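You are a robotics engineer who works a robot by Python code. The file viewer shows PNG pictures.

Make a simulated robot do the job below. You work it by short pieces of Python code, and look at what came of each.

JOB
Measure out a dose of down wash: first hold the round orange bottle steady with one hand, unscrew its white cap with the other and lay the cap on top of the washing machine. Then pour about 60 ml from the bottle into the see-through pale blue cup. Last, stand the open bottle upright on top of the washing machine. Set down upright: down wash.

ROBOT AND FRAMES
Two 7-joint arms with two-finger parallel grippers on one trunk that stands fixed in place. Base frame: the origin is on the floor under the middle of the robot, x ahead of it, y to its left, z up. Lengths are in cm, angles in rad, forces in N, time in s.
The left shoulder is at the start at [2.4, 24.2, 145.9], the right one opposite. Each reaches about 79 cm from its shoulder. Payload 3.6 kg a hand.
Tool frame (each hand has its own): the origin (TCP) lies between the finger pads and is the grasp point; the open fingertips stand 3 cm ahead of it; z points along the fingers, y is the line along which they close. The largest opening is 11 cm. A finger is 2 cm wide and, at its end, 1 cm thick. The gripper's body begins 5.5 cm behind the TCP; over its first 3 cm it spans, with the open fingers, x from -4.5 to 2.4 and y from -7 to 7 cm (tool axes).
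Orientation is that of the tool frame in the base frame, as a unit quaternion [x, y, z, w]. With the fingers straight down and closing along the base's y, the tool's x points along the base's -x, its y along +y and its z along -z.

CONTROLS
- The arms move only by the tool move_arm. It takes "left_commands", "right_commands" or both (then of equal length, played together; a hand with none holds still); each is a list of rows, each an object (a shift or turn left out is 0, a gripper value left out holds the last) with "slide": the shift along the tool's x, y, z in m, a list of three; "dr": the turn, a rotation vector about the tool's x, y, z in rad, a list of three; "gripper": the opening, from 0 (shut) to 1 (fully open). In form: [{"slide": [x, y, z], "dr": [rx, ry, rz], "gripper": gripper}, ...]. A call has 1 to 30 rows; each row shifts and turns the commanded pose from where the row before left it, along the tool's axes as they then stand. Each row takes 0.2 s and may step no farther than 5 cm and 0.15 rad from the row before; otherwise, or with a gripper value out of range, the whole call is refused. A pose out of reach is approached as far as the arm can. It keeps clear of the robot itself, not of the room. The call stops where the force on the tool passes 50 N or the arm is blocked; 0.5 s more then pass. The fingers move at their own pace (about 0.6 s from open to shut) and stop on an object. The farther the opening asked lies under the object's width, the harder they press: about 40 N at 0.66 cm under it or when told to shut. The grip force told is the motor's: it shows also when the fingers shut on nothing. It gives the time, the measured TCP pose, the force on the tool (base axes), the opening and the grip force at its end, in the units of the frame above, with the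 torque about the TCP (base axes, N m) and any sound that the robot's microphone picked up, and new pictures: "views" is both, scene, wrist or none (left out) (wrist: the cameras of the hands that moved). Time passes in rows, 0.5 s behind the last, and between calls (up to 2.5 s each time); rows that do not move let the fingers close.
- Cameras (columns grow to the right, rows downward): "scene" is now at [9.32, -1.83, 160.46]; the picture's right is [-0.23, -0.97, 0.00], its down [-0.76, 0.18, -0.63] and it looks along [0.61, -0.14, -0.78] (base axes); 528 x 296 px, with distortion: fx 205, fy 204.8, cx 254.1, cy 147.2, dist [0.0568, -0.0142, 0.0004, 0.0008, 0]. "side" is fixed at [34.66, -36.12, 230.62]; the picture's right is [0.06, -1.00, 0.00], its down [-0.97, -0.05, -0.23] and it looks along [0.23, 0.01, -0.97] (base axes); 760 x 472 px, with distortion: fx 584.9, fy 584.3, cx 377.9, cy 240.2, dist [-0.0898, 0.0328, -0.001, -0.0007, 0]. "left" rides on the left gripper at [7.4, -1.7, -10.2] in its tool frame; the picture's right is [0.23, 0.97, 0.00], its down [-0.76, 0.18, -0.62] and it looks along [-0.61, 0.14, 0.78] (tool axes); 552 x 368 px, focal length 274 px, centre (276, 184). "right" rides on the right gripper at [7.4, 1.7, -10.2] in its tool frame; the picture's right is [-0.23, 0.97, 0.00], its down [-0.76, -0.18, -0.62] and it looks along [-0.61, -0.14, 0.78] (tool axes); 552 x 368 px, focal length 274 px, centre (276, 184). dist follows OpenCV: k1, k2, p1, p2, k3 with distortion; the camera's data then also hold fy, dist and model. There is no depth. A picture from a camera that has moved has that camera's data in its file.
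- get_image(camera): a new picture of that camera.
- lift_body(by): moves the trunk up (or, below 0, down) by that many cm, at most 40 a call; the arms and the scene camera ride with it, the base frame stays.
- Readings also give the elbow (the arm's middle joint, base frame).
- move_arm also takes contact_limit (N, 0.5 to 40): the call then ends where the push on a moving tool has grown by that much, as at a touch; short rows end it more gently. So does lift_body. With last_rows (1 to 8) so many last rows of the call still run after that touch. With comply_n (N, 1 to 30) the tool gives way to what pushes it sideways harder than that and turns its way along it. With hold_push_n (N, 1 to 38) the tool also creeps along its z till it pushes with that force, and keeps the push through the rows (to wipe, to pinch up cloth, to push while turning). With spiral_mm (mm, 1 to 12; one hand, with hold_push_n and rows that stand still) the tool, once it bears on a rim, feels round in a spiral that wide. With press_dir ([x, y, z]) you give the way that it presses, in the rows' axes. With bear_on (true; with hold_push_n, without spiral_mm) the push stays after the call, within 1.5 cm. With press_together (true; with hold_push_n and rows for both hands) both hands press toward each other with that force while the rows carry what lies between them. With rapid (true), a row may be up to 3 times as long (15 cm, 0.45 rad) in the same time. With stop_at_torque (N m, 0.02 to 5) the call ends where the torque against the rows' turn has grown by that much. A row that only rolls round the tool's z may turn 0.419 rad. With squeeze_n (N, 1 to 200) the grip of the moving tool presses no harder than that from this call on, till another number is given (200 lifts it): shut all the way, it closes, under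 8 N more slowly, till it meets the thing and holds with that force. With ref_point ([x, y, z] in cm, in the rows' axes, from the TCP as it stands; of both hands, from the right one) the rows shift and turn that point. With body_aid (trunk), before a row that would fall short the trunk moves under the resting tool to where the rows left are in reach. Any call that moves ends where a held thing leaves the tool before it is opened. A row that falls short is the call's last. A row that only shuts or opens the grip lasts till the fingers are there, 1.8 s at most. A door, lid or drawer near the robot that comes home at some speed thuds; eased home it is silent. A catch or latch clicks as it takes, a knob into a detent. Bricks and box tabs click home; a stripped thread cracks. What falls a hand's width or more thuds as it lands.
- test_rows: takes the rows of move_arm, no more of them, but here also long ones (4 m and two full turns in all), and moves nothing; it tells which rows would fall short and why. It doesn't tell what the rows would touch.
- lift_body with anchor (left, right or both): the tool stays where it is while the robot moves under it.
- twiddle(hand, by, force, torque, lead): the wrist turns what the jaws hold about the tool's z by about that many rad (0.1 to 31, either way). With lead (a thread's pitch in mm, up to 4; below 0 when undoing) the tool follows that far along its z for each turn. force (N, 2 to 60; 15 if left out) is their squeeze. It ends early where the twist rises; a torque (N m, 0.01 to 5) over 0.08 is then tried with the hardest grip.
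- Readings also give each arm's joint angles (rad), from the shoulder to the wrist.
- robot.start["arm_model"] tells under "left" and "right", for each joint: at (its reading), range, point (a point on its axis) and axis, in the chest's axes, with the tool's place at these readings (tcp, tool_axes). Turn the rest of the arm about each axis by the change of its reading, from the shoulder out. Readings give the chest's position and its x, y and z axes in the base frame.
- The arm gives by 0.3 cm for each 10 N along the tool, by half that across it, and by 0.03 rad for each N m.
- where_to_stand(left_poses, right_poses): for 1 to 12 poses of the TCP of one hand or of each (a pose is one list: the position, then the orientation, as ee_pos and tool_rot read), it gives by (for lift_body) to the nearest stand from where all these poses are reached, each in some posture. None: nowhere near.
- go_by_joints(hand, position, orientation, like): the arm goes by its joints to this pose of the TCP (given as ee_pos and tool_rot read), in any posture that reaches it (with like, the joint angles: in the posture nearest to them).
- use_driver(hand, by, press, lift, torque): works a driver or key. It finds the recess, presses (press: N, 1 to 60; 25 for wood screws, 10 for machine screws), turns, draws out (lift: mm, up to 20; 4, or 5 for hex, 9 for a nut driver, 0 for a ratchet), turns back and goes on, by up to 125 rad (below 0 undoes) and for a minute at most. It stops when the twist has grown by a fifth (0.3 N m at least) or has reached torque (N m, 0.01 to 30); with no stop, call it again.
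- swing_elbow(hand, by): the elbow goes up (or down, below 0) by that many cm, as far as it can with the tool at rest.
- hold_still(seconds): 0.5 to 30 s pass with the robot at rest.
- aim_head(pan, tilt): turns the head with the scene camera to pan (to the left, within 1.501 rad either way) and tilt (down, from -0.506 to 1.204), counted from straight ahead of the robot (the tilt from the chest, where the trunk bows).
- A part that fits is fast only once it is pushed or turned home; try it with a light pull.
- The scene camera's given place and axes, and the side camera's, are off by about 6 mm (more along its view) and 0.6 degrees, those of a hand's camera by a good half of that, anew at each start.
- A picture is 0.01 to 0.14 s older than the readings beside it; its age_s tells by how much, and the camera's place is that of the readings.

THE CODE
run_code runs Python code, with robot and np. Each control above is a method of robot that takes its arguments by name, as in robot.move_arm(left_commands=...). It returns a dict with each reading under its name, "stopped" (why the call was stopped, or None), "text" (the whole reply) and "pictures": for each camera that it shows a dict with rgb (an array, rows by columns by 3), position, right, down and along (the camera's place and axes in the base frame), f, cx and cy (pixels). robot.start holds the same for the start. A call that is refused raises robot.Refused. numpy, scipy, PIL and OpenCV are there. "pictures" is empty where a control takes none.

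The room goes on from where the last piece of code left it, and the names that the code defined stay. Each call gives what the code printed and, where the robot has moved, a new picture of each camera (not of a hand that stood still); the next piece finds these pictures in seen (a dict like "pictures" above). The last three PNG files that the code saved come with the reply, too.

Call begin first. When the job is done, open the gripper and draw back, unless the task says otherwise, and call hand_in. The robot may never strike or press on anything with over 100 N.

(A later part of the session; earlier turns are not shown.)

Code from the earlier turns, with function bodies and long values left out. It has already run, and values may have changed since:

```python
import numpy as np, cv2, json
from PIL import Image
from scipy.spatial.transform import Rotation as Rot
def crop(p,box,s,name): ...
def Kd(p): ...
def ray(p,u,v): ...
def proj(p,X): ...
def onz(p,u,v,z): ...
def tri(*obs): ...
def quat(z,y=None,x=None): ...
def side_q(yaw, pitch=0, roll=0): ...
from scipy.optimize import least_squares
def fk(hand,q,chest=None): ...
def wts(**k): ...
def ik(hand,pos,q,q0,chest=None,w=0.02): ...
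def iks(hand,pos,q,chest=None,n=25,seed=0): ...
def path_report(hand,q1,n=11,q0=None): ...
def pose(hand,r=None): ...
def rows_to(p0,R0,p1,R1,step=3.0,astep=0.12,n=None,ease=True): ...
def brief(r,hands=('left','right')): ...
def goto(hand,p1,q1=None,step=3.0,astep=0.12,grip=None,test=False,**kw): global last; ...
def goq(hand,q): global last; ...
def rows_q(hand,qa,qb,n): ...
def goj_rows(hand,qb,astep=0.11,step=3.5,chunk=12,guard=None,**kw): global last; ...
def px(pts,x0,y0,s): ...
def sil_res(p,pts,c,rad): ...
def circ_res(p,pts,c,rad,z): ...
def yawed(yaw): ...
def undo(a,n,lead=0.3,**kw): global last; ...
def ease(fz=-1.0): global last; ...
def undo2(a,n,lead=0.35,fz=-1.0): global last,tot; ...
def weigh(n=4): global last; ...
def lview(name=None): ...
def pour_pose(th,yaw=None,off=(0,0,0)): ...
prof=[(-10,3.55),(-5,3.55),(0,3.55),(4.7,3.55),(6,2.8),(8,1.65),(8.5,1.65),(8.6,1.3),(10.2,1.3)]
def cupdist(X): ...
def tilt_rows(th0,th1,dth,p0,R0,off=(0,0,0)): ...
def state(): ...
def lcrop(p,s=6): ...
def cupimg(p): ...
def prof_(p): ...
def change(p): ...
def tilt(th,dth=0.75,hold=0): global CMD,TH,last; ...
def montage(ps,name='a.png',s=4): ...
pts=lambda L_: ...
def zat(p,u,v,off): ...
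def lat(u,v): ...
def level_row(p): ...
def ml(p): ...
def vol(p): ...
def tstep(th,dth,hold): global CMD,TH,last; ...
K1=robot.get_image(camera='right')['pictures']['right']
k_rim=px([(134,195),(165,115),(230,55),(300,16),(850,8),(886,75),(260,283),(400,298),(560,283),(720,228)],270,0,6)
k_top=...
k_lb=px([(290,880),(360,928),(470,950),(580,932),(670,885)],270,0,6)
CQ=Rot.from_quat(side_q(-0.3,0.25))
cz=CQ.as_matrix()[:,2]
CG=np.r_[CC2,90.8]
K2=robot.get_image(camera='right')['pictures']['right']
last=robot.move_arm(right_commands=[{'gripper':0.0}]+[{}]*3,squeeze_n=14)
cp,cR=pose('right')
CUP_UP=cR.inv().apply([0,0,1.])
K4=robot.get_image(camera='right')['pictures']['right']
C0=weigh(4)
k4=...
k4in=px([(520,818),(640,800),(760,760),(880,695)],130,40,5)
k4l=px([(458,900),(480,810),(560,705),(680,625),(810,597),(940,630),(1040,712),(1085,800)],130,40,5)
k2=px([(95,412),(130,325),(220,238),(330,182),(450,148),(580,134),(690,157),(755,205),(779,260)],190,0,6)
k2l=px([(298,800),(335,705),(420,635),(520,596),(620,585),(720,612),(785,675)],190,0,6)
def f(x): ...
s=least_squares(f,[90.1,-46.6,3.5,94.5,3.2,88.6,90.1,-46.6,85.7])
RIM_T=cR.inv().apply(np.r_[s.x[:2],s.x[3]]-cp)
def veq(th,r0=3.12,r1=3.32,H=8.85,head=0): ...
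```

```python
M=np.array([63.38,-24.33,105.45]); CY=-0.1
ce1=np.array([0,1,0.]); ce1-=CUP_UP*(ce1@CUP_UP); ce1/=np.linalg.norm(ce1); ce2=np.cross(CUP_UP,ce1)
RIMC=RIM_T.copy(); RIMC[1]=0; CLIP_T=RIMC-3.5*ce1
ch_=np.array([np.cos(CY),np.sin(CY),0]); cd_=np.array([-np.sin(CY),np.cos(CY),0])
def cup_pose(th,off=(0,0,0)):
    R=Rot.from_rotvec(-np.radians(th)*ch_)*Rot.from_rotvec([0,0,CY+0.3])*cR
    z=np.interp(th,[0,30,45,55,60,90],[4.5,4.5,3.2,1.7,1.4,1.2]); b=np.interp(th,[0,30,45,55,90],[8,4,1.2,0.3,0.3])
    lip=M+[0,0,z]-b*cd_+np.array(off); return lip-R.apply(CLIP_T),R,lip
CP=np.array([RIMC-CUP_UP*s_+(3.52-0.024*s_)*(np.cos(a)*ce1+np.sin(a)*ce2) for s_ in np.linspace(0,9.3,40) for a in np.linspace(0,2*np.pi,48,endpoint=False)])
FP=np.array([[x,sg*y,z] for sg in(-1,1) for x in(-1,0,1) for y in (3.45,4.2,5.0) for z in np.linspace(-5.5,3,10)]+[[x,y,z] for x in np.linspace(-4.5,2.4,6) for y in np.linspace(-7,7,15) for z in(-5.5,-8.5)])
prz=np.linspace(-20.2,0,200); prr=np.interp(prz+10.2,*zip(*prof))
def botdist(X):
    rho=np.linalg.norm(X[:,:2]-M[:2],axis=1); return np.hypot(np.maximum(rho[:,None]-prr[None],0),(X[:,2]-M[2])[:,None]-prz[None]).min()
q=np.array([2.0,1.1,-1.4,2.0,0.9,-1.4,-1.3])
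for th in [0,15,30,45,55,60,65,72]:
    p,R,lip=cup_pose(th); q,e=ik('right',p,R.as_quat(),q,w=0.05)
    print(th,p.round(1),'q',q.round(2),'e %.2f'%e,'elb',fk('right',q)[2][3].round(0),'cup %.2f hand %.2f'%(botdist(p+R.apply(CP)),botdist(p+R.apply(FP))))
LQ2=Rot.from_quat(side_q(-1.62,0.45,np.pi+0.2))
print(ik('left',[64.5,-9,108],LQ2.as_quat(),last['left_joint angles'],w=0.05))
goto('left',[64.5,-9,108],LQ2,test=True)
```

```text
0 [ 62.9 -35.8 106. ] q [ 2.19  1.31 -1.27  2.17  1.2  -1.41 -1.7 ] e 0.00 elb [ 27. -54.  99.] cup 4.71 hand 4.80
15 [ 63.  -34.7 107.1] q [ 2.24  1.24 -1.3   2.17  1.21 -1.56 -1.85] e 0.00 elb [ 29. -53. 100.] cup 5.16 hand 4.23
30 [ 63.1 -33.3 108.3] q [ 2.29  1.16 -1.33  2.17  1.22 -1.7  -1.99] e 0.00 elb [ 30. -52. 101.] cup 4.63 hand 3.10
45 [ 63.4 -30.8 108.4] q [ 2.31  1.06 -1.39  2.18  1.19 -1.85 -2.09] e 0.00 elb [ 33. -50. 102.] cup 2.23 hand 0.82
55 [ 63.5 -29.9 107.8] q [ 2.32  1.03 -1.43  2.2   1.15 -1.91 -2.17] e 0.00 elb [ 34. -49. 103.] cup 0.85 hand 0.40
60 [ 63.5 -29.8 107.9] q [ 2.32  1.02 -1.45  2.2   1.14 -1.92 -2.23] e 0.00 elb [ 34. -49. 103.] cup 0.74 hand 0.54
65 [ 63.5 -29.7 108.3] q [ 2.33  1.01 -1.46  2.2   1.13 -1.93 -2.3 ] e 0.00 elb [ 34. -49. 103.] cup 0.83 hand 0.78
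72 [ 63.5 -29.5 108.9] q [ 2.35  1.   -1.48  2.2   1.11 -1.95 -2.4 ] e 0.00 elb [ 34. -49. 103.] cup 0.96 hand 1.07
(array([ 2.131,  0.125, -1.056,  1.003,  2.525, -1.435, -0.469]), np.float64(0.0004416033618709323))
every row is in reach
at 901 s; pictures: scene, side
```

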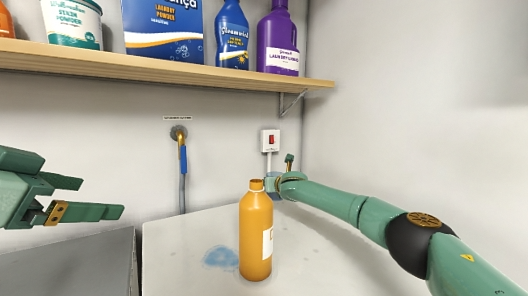

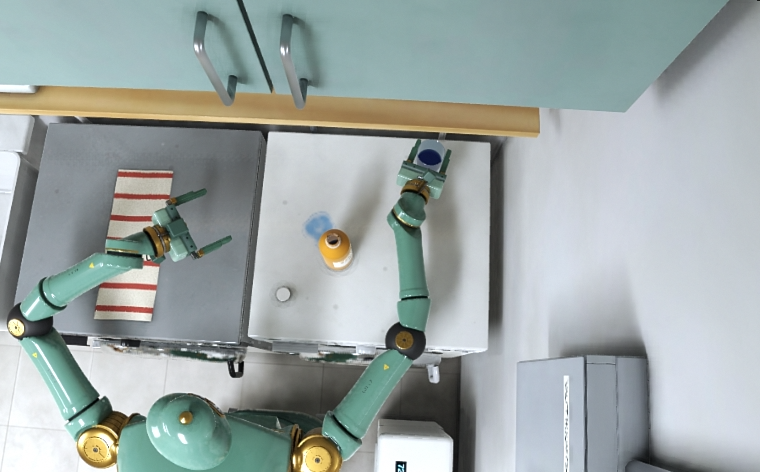

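```python
FP=np.array([[x,sg*y,z] for sg in(-1,1) for x in(-1,-.5,0,.5,1) for y in (3.45,4.2,5.0) for z in np.linspace(-5.5,3,35)]+[[x,y,z] for x in np.linspace(-4.5,2.4,6) for y in np.linspace(-7,7,29) for z in(-5.5,-8.5)])
def cup_pose(th,off=(0,0,0)):
    R=Rot.from_rotvec(-np.radians(th)*ch_)*Rot.from_rotvec([0,0,CY+0.3])*cR
    z=np.interp(th,[0,30,45,55,60,65,90],[4.5,5,4.2,3.0,2.4,2.0,1.6]); b=np.interp(th,[0,30,45,55,90],[8,4,1.2,0.45,0.45])
    lip=M+[0,0,z]-b*cd_+np.array(off); return lip-R.apply(CLIP_T),R,lip
for th in [30,45,50,55,60,65,72]:
    p,R,lip=cup_pose(th); print(th,'cup %.2f hand %.2f'%(botdist(p+R.apply(CP)),botdist(p+R.apply(FP))))
p,R,_=cup_pose(0)
goto('right',[76,-43,103],Rot.from_rotvec([0,0,0.1])*cR,step=1.2)
goto('right',p,R,step=1.2)
last=robot.lift_body(by=5,anchor='both'); brief(last)
goto('left',[64.5,-9,108],LQ2,step=1.5,astep=0.08)
_=lview('a.png')
```

```text
30 cup 4.89 hand 3.35
45 cup 2.95 hand 1.42
50 cup 2.50 hand 0.96
55 cup 2.01 hand 0.55
60 cup 1.68 hand 0.72
65 cup 1.47 hand 0.93
72 cup 1.55 hand 1.21
t 904.6 stopped None chest [14.52, 0.06, 96.94]
  right [76.03, -43.13, 102.96] [0.786, -0.081, 0.609, 0.063] F [-0.1, 0.2, -1.1] None T [0.0, -0.02, 0.0] w 6.85 15.5 
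     q [2.349, 1.101, -1.693, 1.611, 0.977, -0.983, -1.831] elb [32.24, -50.77, 101.73]
t 908.3 stopped None chest [14.43, 0.11, 97.2]
  right [62.83, -35.64, 106.05] [0.788, -0.041, 0.614, 0.031] F [0.6, 0.0, -0.9] None T [0.01, -0.02, 0.0] w 6.85 15.0 
     q [2.466, 1.319, -1.592, 2.175, 1.182, -1.34, -1.658] elb [25.37, -53.72, 101.55]
t 909.8 stopped None chest [12.04, 0.12, 101.98]
  left [66.08, 3.91, 106.14] [0.452, 0.719, -0.183, 0.496] F [0.1, -0.3, 0.7] None T [0.04, 0.0, 0.0] w 10.97 0.1 
     q [2.159, 0.654, -1.491, 1.693, 1.784, -0.784, 0.237] elb [39.43, 41.25, 108.11]
  right [62.93, -35.81, 106.14] [0.787, -0.04, 0.614, 0.032] F [-0.5, 0.7, -0.9] None T [0.0, 0.02, 0.02] w 6.85 15.5 
     q [2.335, 1.312, -1.71, 2.164, 0.972, -1.223, -1.581] elb [24.06, -53.68, 105.66]
t 912.7 stopped None chest [11.98, 0.06, 102.3]
  left [64.37, -8.98, 107.89] [0.67, 0.519, -0.349, 0.401] F [-0.8, -0.6, 0.4] None T [-0.04, 0.0, 0.01] w 10.97 0.1 
     q [1.972, 0.124, -1.108, 0.969, 2.532, -1.388, -0.606] elb [44.56, 25.62, 105.09]
at 913 s; pictures: scene, right, left, side, a.png
```

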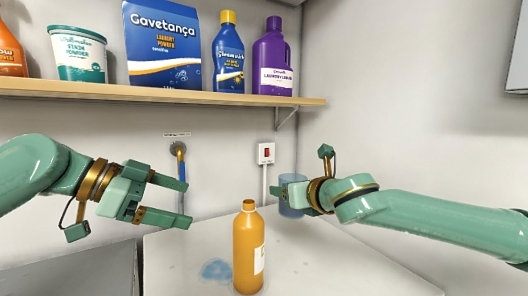

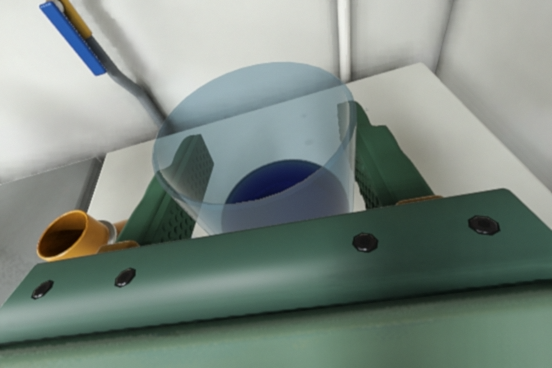

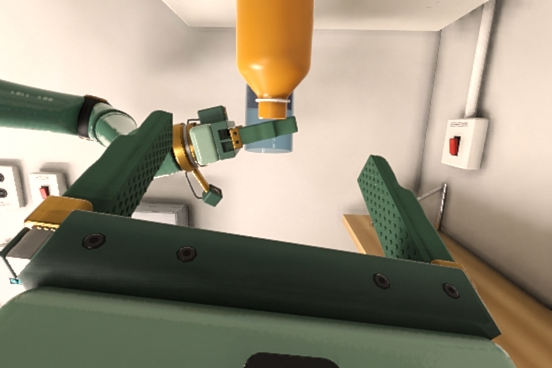

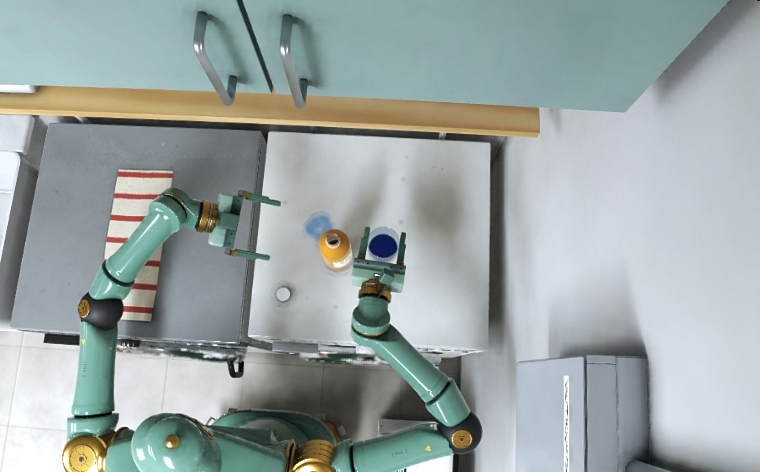

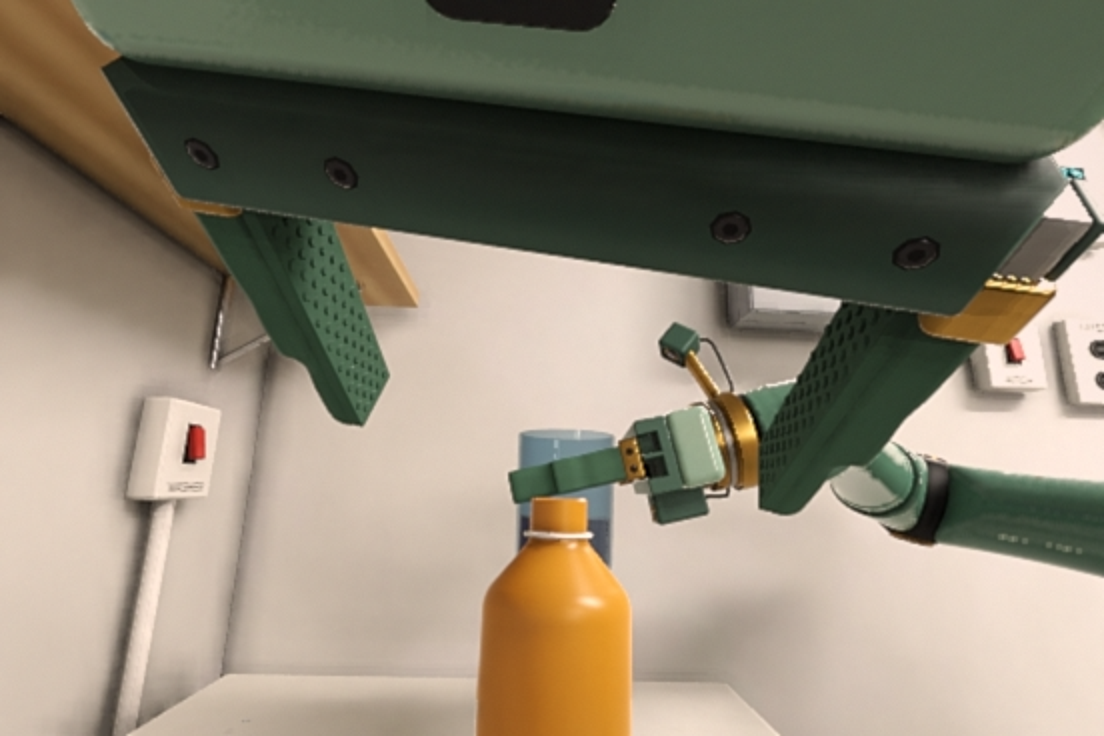

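```python
COFF=np.zeros(3); CTH=0; CCMD=pose('right')
def cstate():
    p,R=pose('right'); a=R.apply(CUP_UP); return round(float(np.degrees(np.arccos(a[2]))),2),(p+R.apply(CLIP_T)).round(2)
def crows(th,dth):
    global CTH,CCMD
    n=max(1,int(np.ceil(abs(th-CTH)/dth-1e-6))); rows=[]; pp,Rp=CCMD
    for t in np.linspace(CTH,th,n+1)[1:]:
        p,R,_=cup_pose(t,COFF)
        rows.append({'slide':[float(v) for v in Rp.inv().apply(p-pp)/100],'dr':[float(v) for v in (Rp.inv()*R).as_rotvec()]}); pp,Rp=p,R
    CTH=th; CCMD=(pp,Rp); return rows
def ctilt(th,dth=2,hold=2,**kw):
    global last
    last=robot.move_arm(right_commands=crows(th,dth)+[{}]*hold,**kw)
    print('t',last['clock'],'cmd',th,cstate(),last.get('right_mean force'),last['stopped'])
def both(name='a.png'):
    a=lview(); b=robot.get_image(camera='right')['pictures']['right']
    A_=Image.fromarray(a['rgb'][::-1,::-1]).crop((225,170,345,290)).resize((840,840),Image.BICUBIC)
    B_=Image.fromarray(b['rgb']).crop((20,20,380,300)).resize((1080,840),Image.BICUBIC)
    Image.fromarray(np.hstack([np.array(A_),np.array(B_)])).save(name); return a,b
ctilt(30,2); ctilt(50,1.25)
a,b=both()
```

```text
t 916.2 cmd 30 (30.01, array([ 63.08, -28.36, 110.53])) [-0.74, 0.13, -1.13] None
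t 919.9 cmd 50 (49.8, array([ 63.39, -25.04, 109.16])) [-0.19, 0.08, -1.52] None
at 920 s; pictures: scene, right, side, a.png
```

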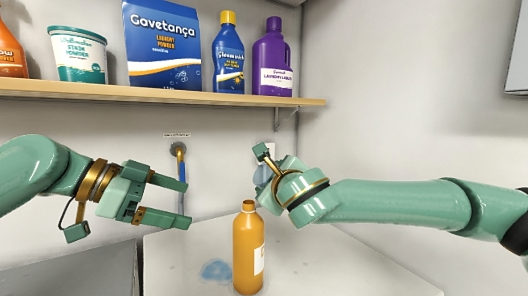

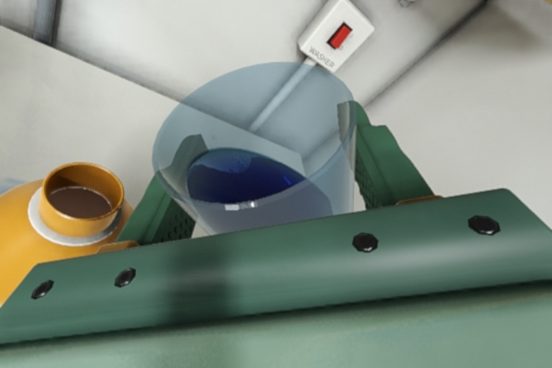

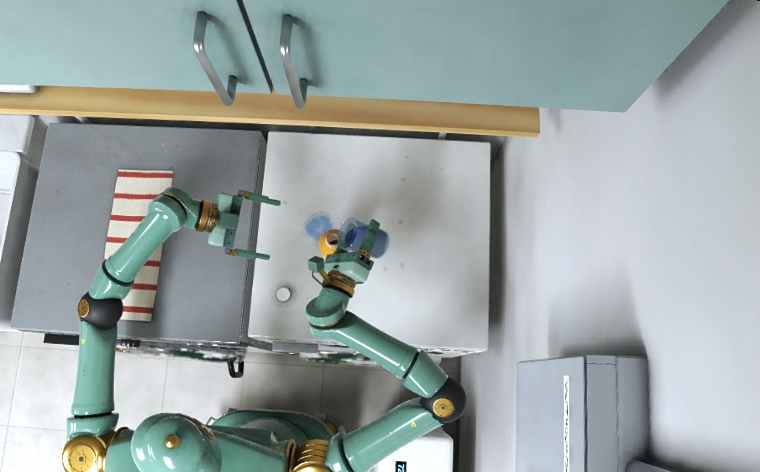

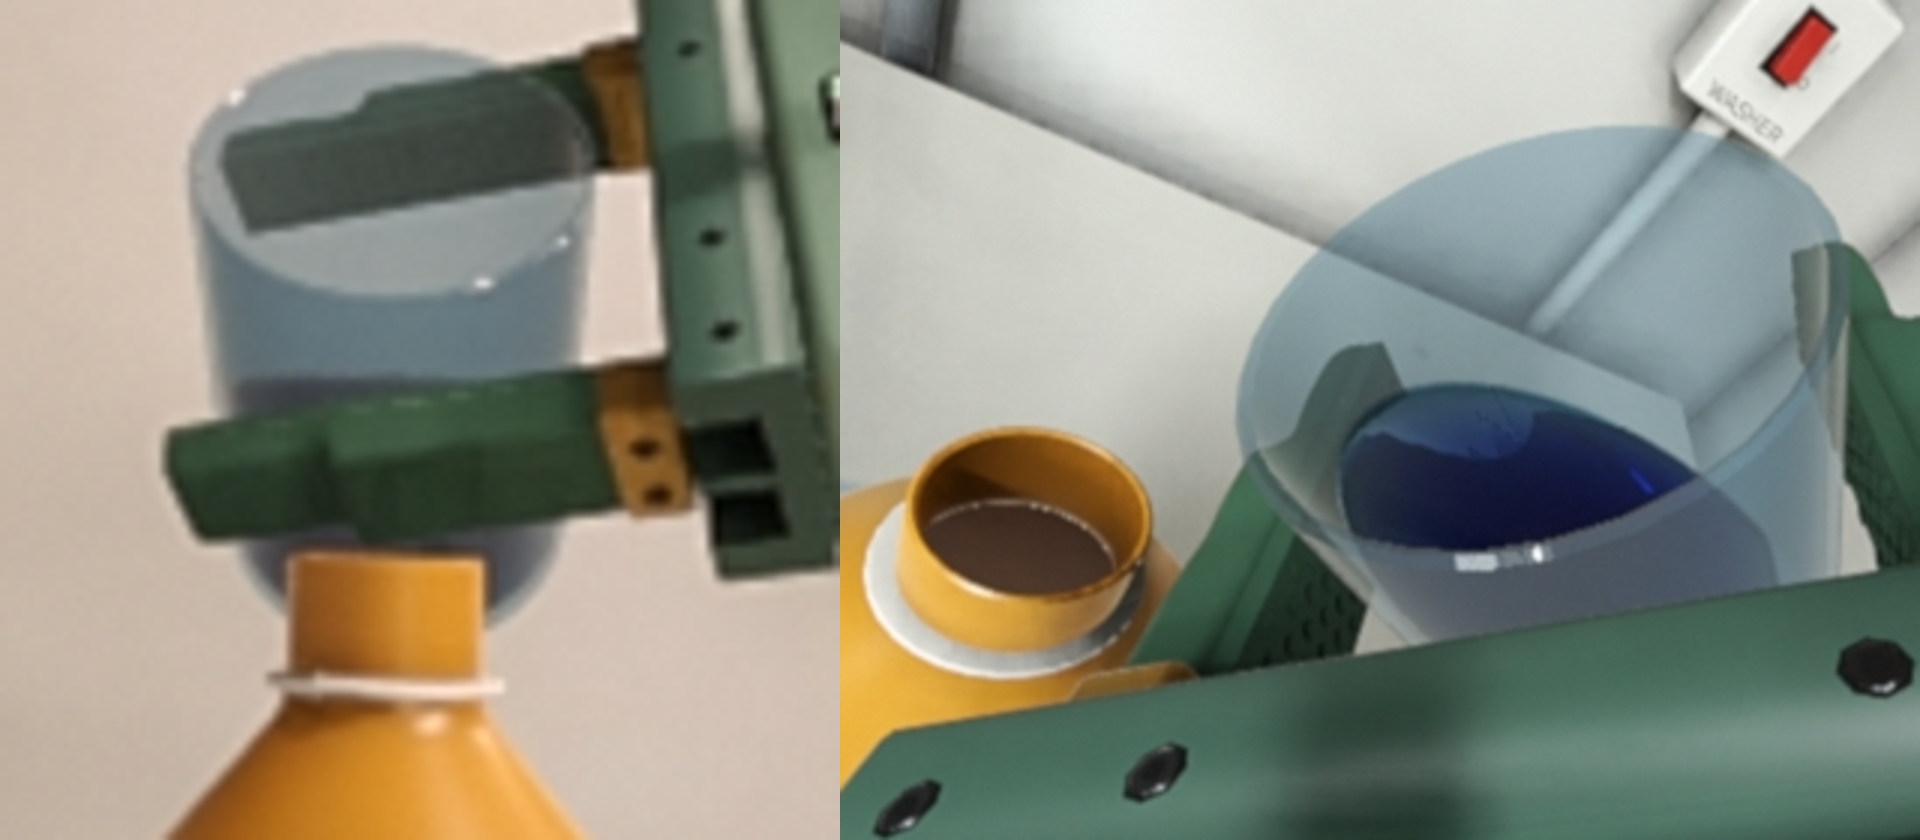

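```python
mp=px([(905-840,495),(935-840,450),(985-840,429),(1030-840,426),(1090-840,444),(1135-840,480),(1152-840,525),(1135-840,570),(1090-840,597),(1040-840,601),(975-840,585),(920-840,540)],20,20,3)
s=least_squares(lambda x:circ_res(b,mp,x[:2],1.32,x[2]),M);print('mouth (r fixed)',s.x,s.fun.std())
s2=least_squares(lambda x:circ_res(b,mp,x[:2],x[2],105.45),[63.4,-24.3,1.3]);print('mouth (z fixed)',s2.x,s2.fun.std())
p,R=pose('right'); lip=p+R.apply(RIM_T-3.53*ce1); print('lip',lip)
print((proj(b,[lip,M])-20+.5)*3+[840,0])
uv=proj(a,[lip,M]); print(((np.array([551,367])-uv)-[225,170]+.5)*7)
```

```text
mouth (r fixed) [ 62.93  -23.648 105.77 ] 0.9729333405183274
mouth (z fixed) [ 63.127 -23.657   1.358] 0.972933341339432
lip [ 63.395 -24.946 109.051]
[[1229.786  364.39 ]
 [1101.046  506.691]]
[[379.266 287.096]
 [375.935 534.021]]
at 920 s; pictures: none, as the robot has not moved
```

```python
def lp(u,v): 
    (x,y),=px([(u,v)],225,170,7); return 551-x,367-y
um=proj(b,s.x)[0]; Mt,e1_=tri((b,*um),(a,*lp(387,556))); print('mouth',Mt,e1_)
def rim_res(cam_,pts_,c,n,rad):
    out=[]
    for u,v in pts_:
        def g(u,v):
            o,r=ray(cam_,u,v); X=o+r*((c-o)@n)/(r@n); return np.linalg.norm(X-c)-rad
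        g0=g(u,v); out.append(g0/np.hypot(g(u+.1,v)-g0,g(u,v+.1)-g0)*.1)
    return out
n_=R.apply(CUP_UP)
la=[lp(*t) for t in [(189,170),(230,92),(310,53),(390,42),(480,56),(560,103),(596,175),(560,243),(480,290),(395,302),(290,281),(220,232)]]
rb=px([(u-840,v) for u,v in [(1237,400),(1262,315),(1340,232),(1450,165),(1560,131),(1640,125),(1740,145),(1815,200),(1848,285),(1262,475),(1330,535)]],20,20,3)
s3=least_squares(lambda x:np.r_[rim_res(a,la,x[:3],n_,x[3]),0.3*np.array(rim_res(b,rb,x[:3],n_,x[3]))],np.r_[p+R.apply(RIM_T),3.52]); print('rim',s3.x,s3.fun.round(1))
s4=least_squares(lambda x:np.r_[np.array(circ_res(b,mp,x[:2],x[3],x[2]))*0.3,3*(proj(a,x[:3])[0]-lp(387,556))],np.r_[M,1.32]); print('mouth',s4.x)
lipm=s3.x[:3]-s3.x[3]*R.apply(ce1); dv=s4.x[:3]-lipm; print('lip',lipm,'mouth-lip: d %.2f h %.2f up %.2f'%(dv@cd_,dv@ch_,dv[2]))
dv=M-cstate()[1]; print('model: d %.2f h %.2f up %.2f'%(dv@cd_,dv@ch_,dv[2]))
```

```text
mouth [ 63.269 -23.663 105.166] [0.03, 0.03]
rim [ 63.218 -27.408 111.585   3.451] [-1.8 -1.7 -1.6 -1.5 -1.6 -1.6  0.2  0.9  1.4  1.  -0.1 -1.5  0.5  1.1  0.9  1.1  1.4  1.5  1.6  1.6  1.7 -0.8 -1.1]
mouth [ 63.26  -23.662 105.159   1.386]
lip [ 63.459 -25.194 108.949] mouth-lip: d 1.50 h -0.35 up -3.79
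model: d 0.71 h -0.08 up -3.71
at 920 s; pictures: none, as the robot has not moved
```

```python
COFF=0.65*cd_-0.25*ch_
ctilt(52,0.5,hold=1); ctilt(58,0.75,hold=4,contact_limit=2)
a,b=both()
```

```text
t 921.3 cmd 52 (51.95, array([ 63.29, -24.44, 109.  ])) None None
t 923.8 cmd 58 (57.85, array([ 63.31, -24.2 , 108.17])) [0.07, -0.09, -1.3] None
at 924 s; pictures: scene, right, side, a.png
```

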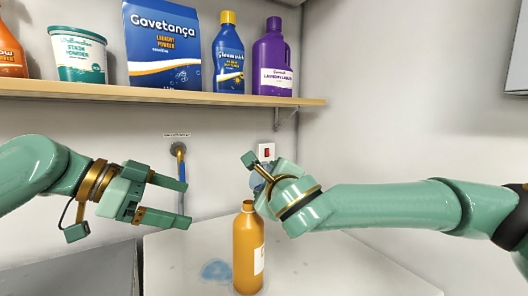

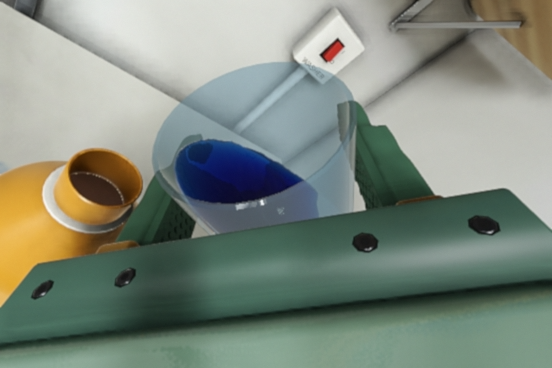

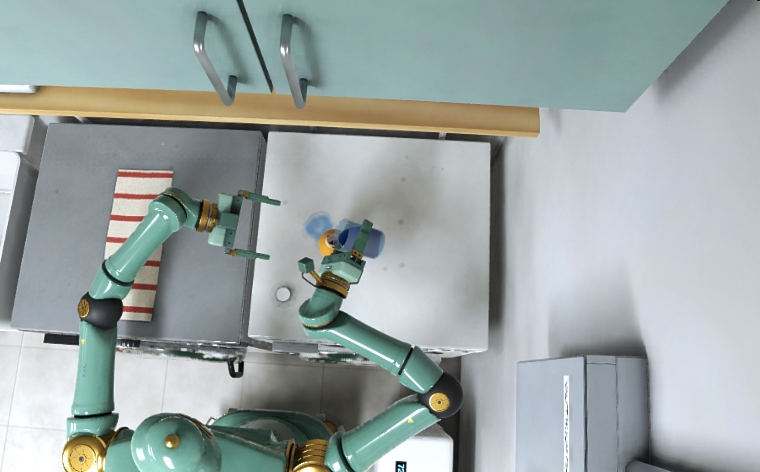

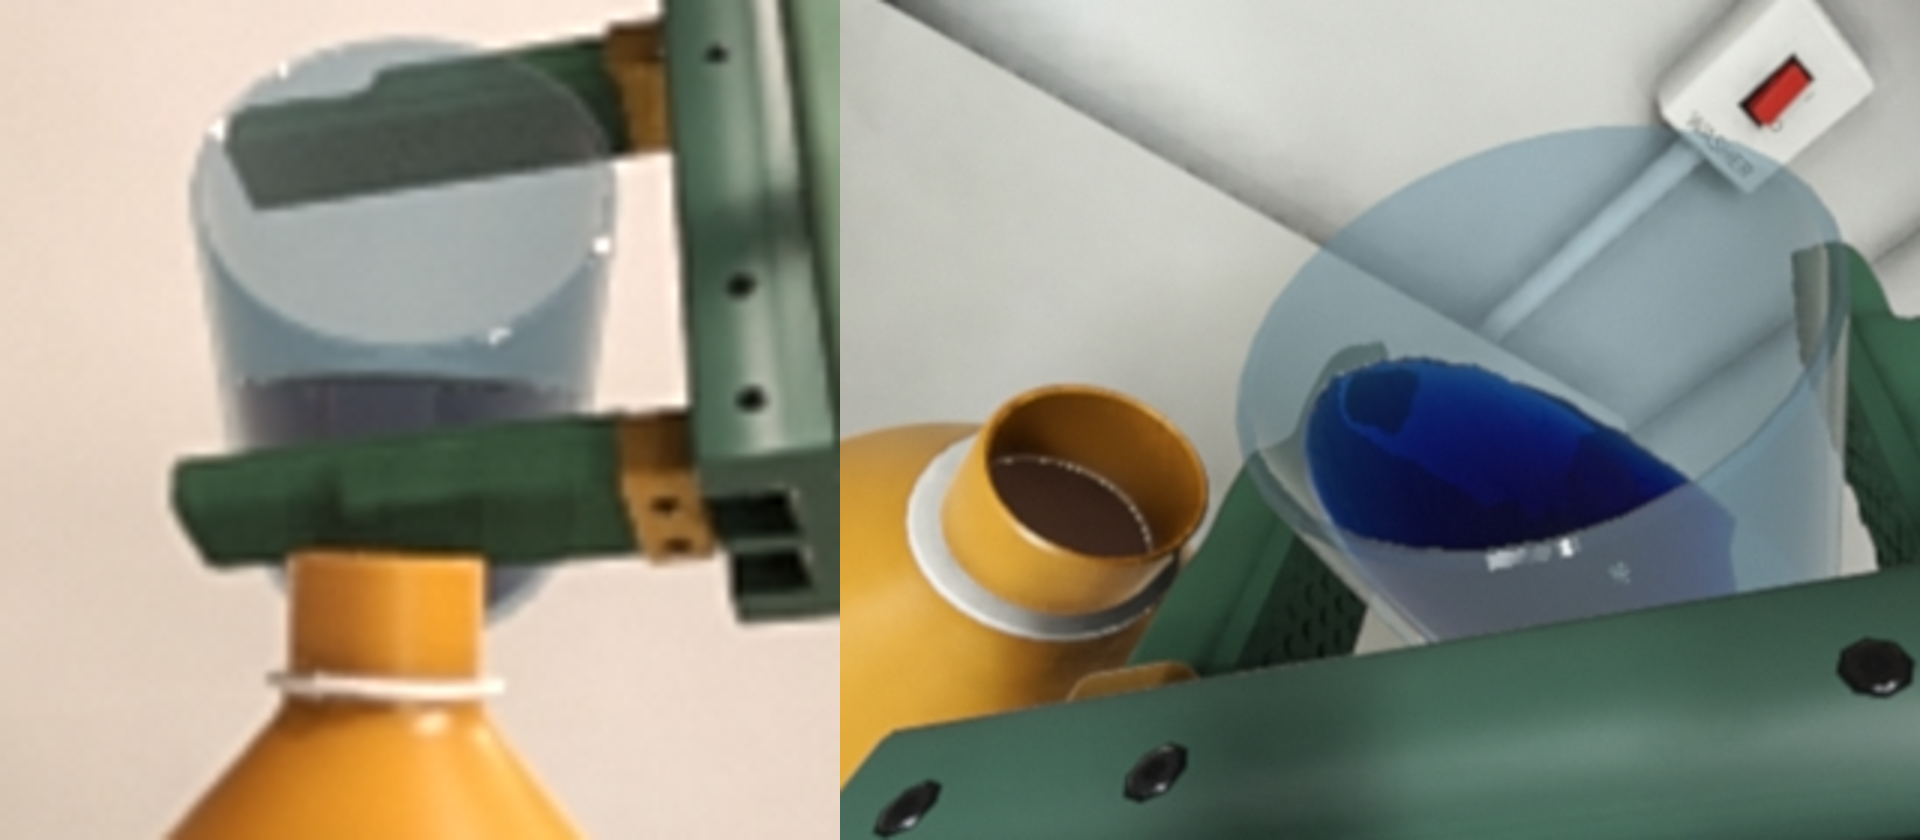

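```python
mp2=px([(975-840,440),(995-840,405),(1030-840,386),(1070-840,383),(1130-840,397),(1185-840,435),(1208-840,490),(1195-840,535),(1155-840,559),(1100-840,561),(1040-840,543),(990-840,495)],20,20,3)
p,R=pose('right'); n_=R.apply(CUP_UP)
for rr_,rc in [(1.32,3.52),(1.36,3.52),(1.39,3.52)]:
    sm=least_squares(lambda x:circ_res(b,mp2,x[:2],rr_,x[2]),M)
    sr=least_squares(lambda x:rim_res(b,rb,x,n_,rc),p+R.apply(RIM_T))
    lipm=sr.x-rc*R.apply(ce1); dv=sm.x-lipm; print(sm.x,sm.fun.std().round(2),'mouth-lip: d %.2f h %.2f up %.2f'%(dv@cd_,dv@ch_,dv[2]))
print('radius ratio from the left picture',(486-288)/(616-190))
um=proj(b,sm.x)[0]; Mt=tri((b,*um),(a,*lp(387,556)))[0]; ur=proj(b,sr.x)[0]; Rt=tri((b,*ur),(a,*lp(403,190)))[0]
dv=Mt-(Rt-3.52*R.apply(ce1)); print(Mt,Rt,'two cams: d %.2f h %.2f up %.2f'%(dv@cd_,dv@ch_,dv[2]))
```

```text
[ 63.007 -23.666 105.624] 0.6 mouth-lip: d 0.63 h -0.59 up -2.34
[ 63.216 -23.732 105.322] 0.6 mouth-lip: d 0.59 h -0.38 up -2.64
[ 63.372 -23.782 105.096] 0.6 mouth-lip: d 0.55 h -0.22 up -2.87
radius ratio from the left picture 0.4647887323943662
[ 63.273 -23.759 105.164] [ 63.094 -26.151 110.879] two cams: d 0.52 h -0.09 up -2.73
at 924 s; pictures: none, as the robot has not moved
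```

```python
def film(n,gap=1):
    global last
    out=[]
    for i in range(n):
        out.append((lview(),robot.get_image(camera='right')['pictures']['right']))
        last=robot.move_arm(right_commands=[{}]*gap)
    return out
def showfilm(fr,name='a.png'):
    top=np.hstack([np.array(Image.fromarray(a['rgb'][::-1,::-1]).crop((240,195,330,285)).resize((360,360),Image.BICUBIC)) for a,b in fr])
    bot=np.hstack([np.array(Image.fromarray(b['rgb']).crop((50,80,230,260)).resize((360,360),Image.BICUBIC)) for a,b in fr])
    Image.fromarray(np.vstack([top,bot])).save(name)
ctilt(62,1,hold=2,contact_limit=2); fr=film(1)
if not last['stopped']:
    ctilt(64.5,0.85,hold=2); fr+=film(4,2)
    ctilt(60,1.5,hold=2)
showfilm(fr)
```

```text
t 928.5 cmd 62 (61.89, array([ 63.25, -24.13, 107.73])) [0.04, 0.16, -1.47] None
t 931.6 cmd 64.5 (64.6, array([ 63.02, -24.01, 107.8 ])) [0.24, 0.04, -1.21] None
t 937.2 cmd 60 (59.89, array([ 63.24, -24.21, 108.02])) [-0.02, 0.14, -1.17] None
at 937 s; pictures: scene, side, a.png
```

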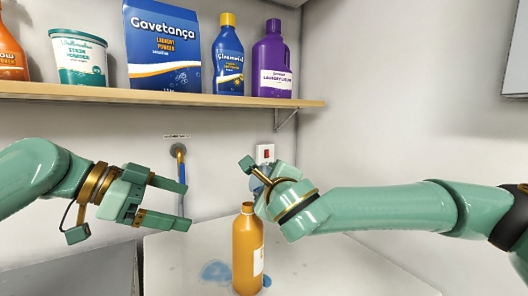

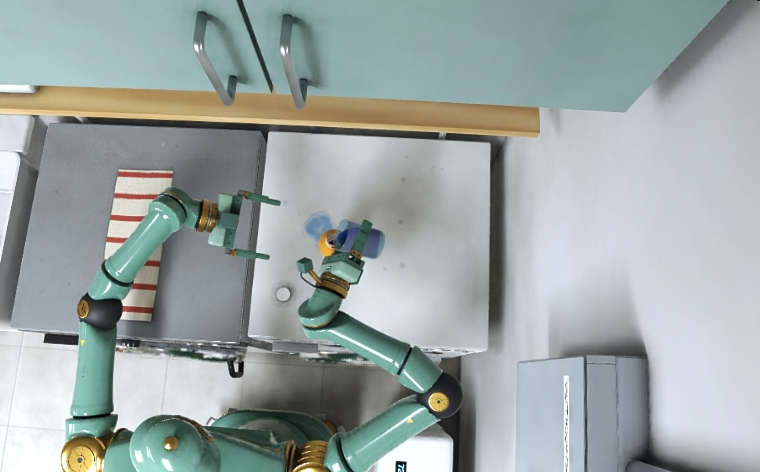

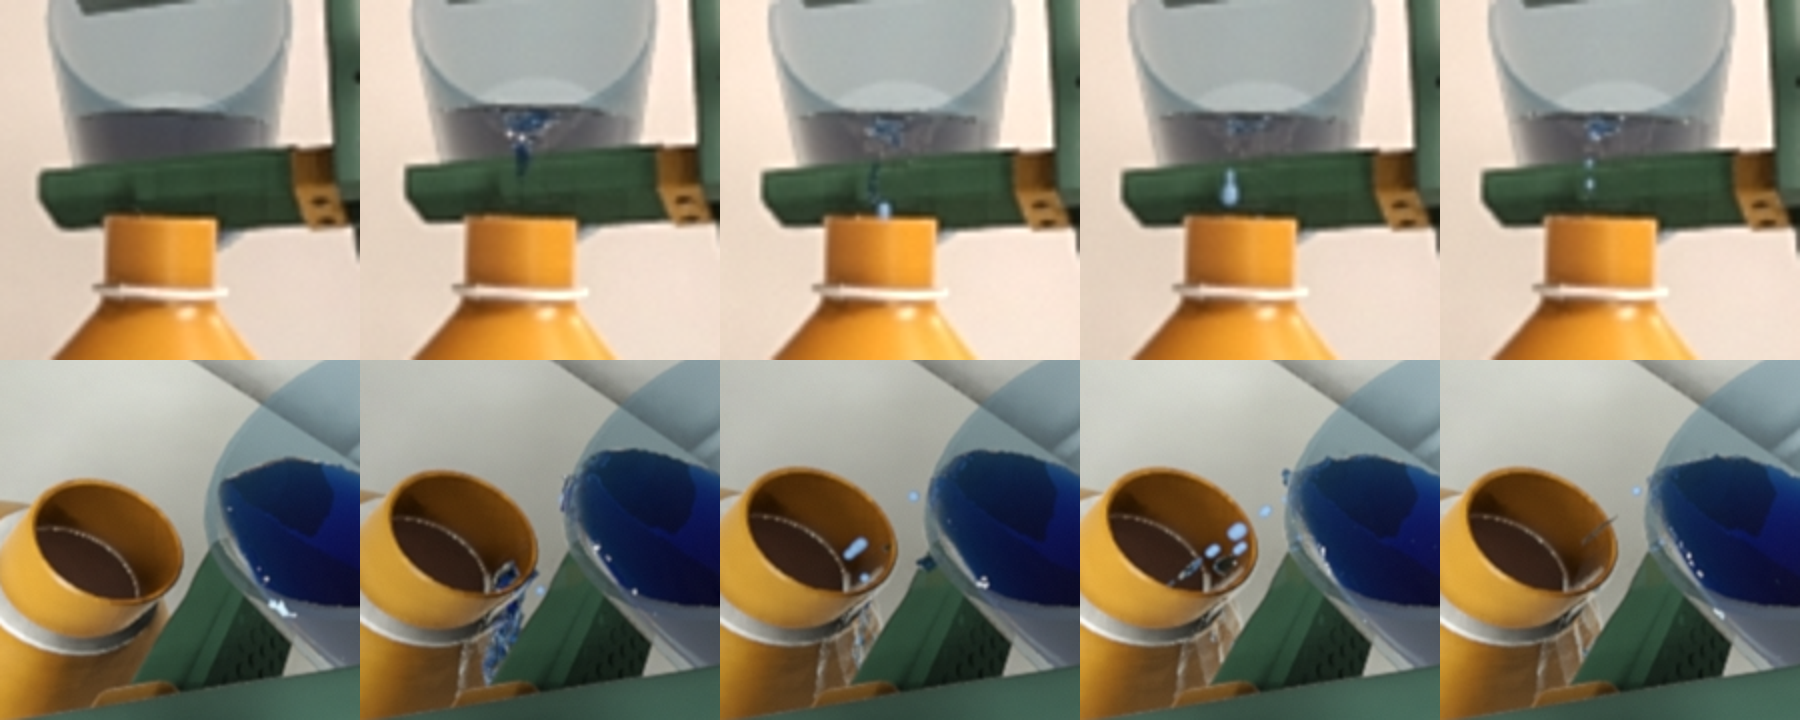

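```python
FR1=fr
ctilt(50,1.5,hold=2)
C1=weigh(3); print('left the cup g',(C0-C1)/9.81*1000)
r=robot.aim_head(pan=-0.5,tilt=0.45); crop(r['pictures']['scene'],(200,120,320,240),8,'b.png')
big=np.hstack([np.array(Image.fromarray(b['rgb']).crop((70,110,190,250)).resize((480,560),Image.BICUBIC)) for a,b in FR1[1:]]); Image.fromarray(big).save('a.png')
```

```text
t 942.0 cmd 50 (50.0, array([ 63.14, -24.57, 109.21])) [0.18, 0.43, -1.42] None
Fz [-1.21 -1.17 -1.15] mean [ 0.003  0.007 -1.177]
left the cup g 5.181787291879052
at 1033 s; pictures: scene, right, side, b.png, a.png
```

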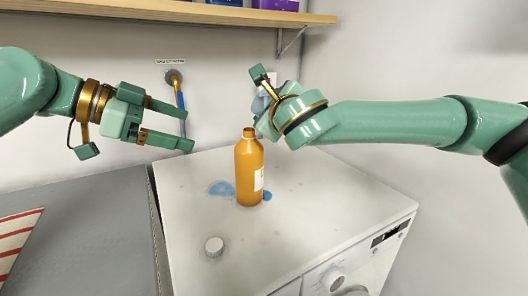

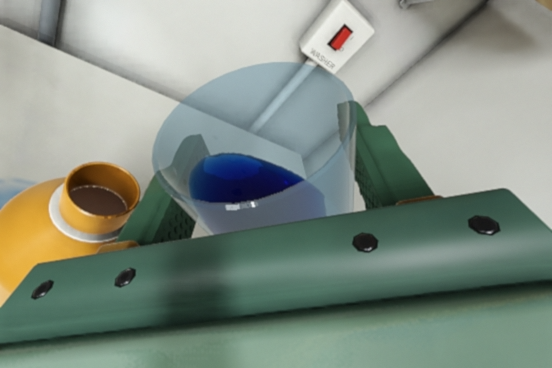

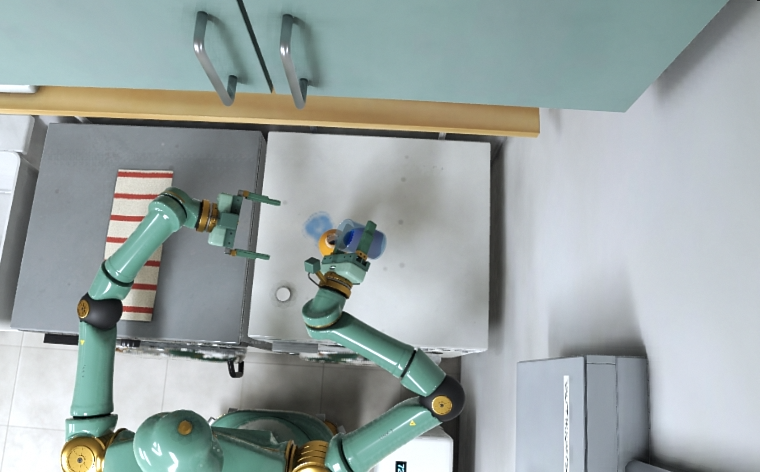

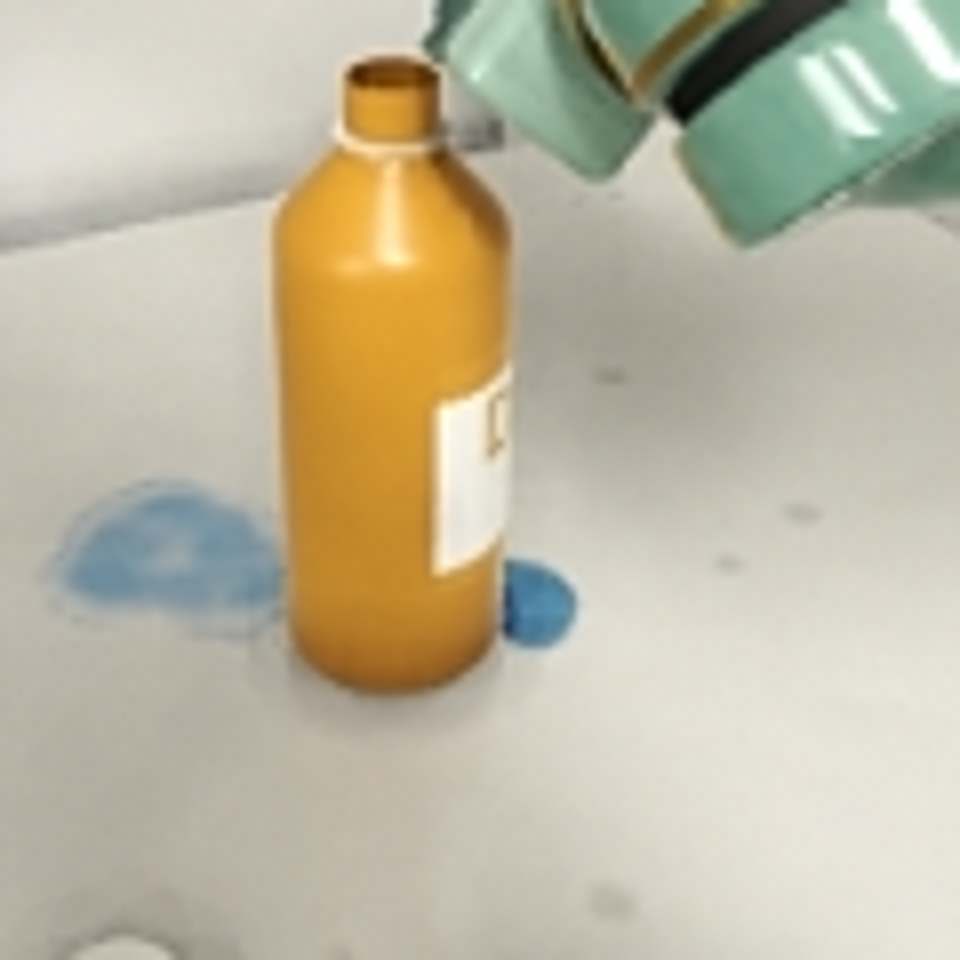

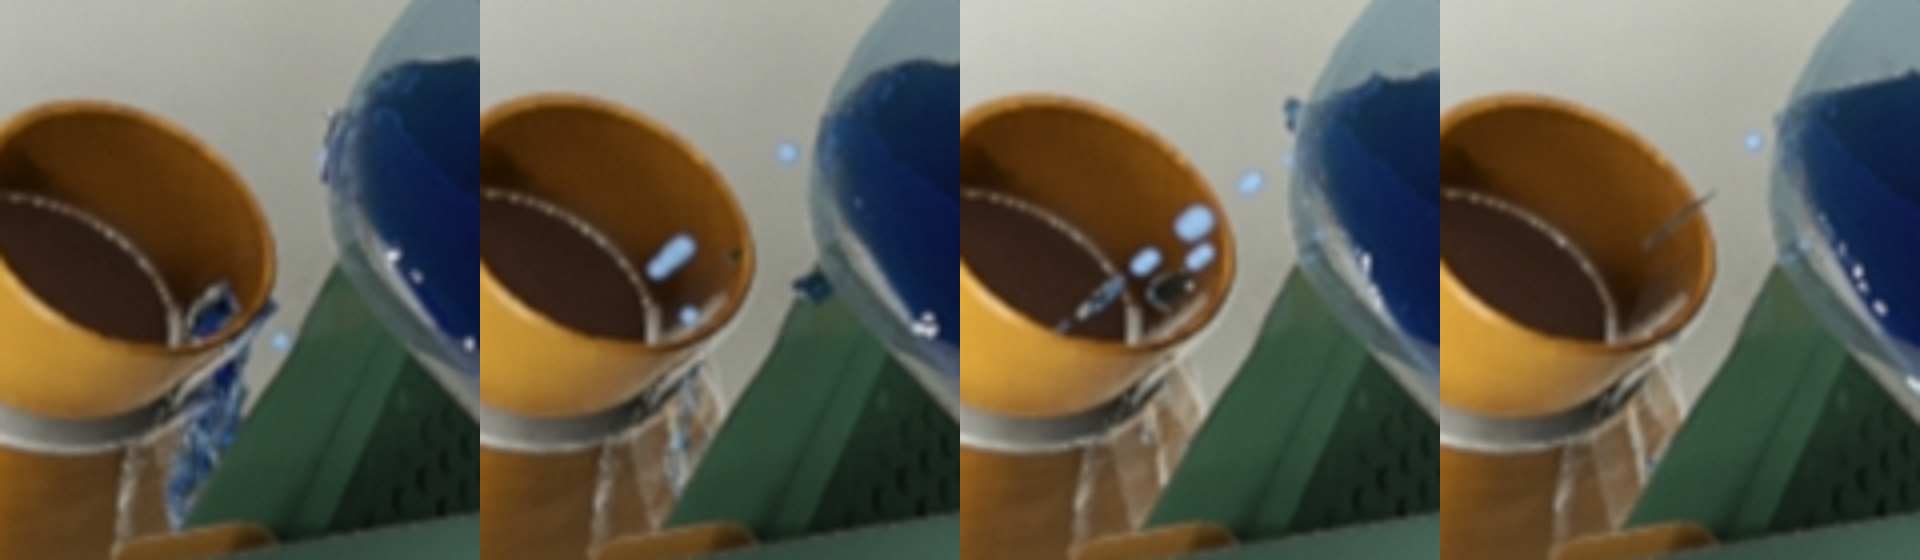

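```python
from PIL import ImageDraw
# cup pose in the film from the right camera's pose
def tool_from_cam(bb):
    Rc=np.array([bb['right'],bb['down'],bb['along']]).T
    Rc0=np.array([b['right'],b['down'],b['along']]).T
    return Rc@np.linalg.inv(Rc0)
b0pos=np.array(b['position']); rim0=Rt.copy(); n0=n_.copy(); e0=R.apply(ce1)
outs=[];outl=[]
for aa,bb in FR1[1:4]:
    D=tool_from_cam(bb); rim=np.array(bb['position'])+D@(rim0-b0pos); n=D@n0; e=D@e0; lip=rim-3.5*e
    print('lip',lip,'mouth-lip d %.2f h %.2f'%((Mt-lip)@cd_,(Mt-lip)@ch_))
    im=Image.fromarray(bb['rgb']).crop((80,110,190,250)).resize((660,840),Image.BICUBIC); dr=ImageDraw.Draw(im)
    for s_,col in [(0,'red'),(0.8,'yellow'),(1.6,'lime'),(2.4,'cyan')]:
        X=lip-n*s_; Y=np.r_[X[:2],Mt[2]]; uv=(proj(bb,[X,Y])-[80,110]+.5)*6
        dr.line([tuple(uv[0]),tuple(uv[1])],fill=col,width=1); dr.ellipse([*(uv[1]-4),*(uv[1]+4)],outline=col)
    outs.append(np.array(im))
    outl.append(np.array(Image.fromarray(aa['rgb'][::-1,::-1]).crop((255,210,310,260)).resize((660,600),Image.BICUBIC)))
Image.fromarray(np.hstack(outs)).save('a.png'); Image.fromarray(np.hstack(outl)).save('b.png')
sc=r['pictures']['scene']; print([onz(sc,200+u/8,120+v/8,85.3) for u,v in [(578,603),(535,648),(520,560),(505,620)]])
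```

```text
lip [ 63.087 -24.338 107.507] mouth-lip d 0.59 h 0.13
lip [ 63.204 -24.277 107.313] mouth-lip d 0.52 h 0.02
lip [ 63.205 -24.266 107.325] mouth-lip d 0.51 h 0.02
[array([ 60.495, -29.847,  85.3  ]), array([ 59.294, -27.419,  85.3  ]), array([ 63.36 , -29.346,  85.3  ]), array([ 60.915, -27.275,  85.3  ])]
at 1033 s; pictures: a.png, b.png
```

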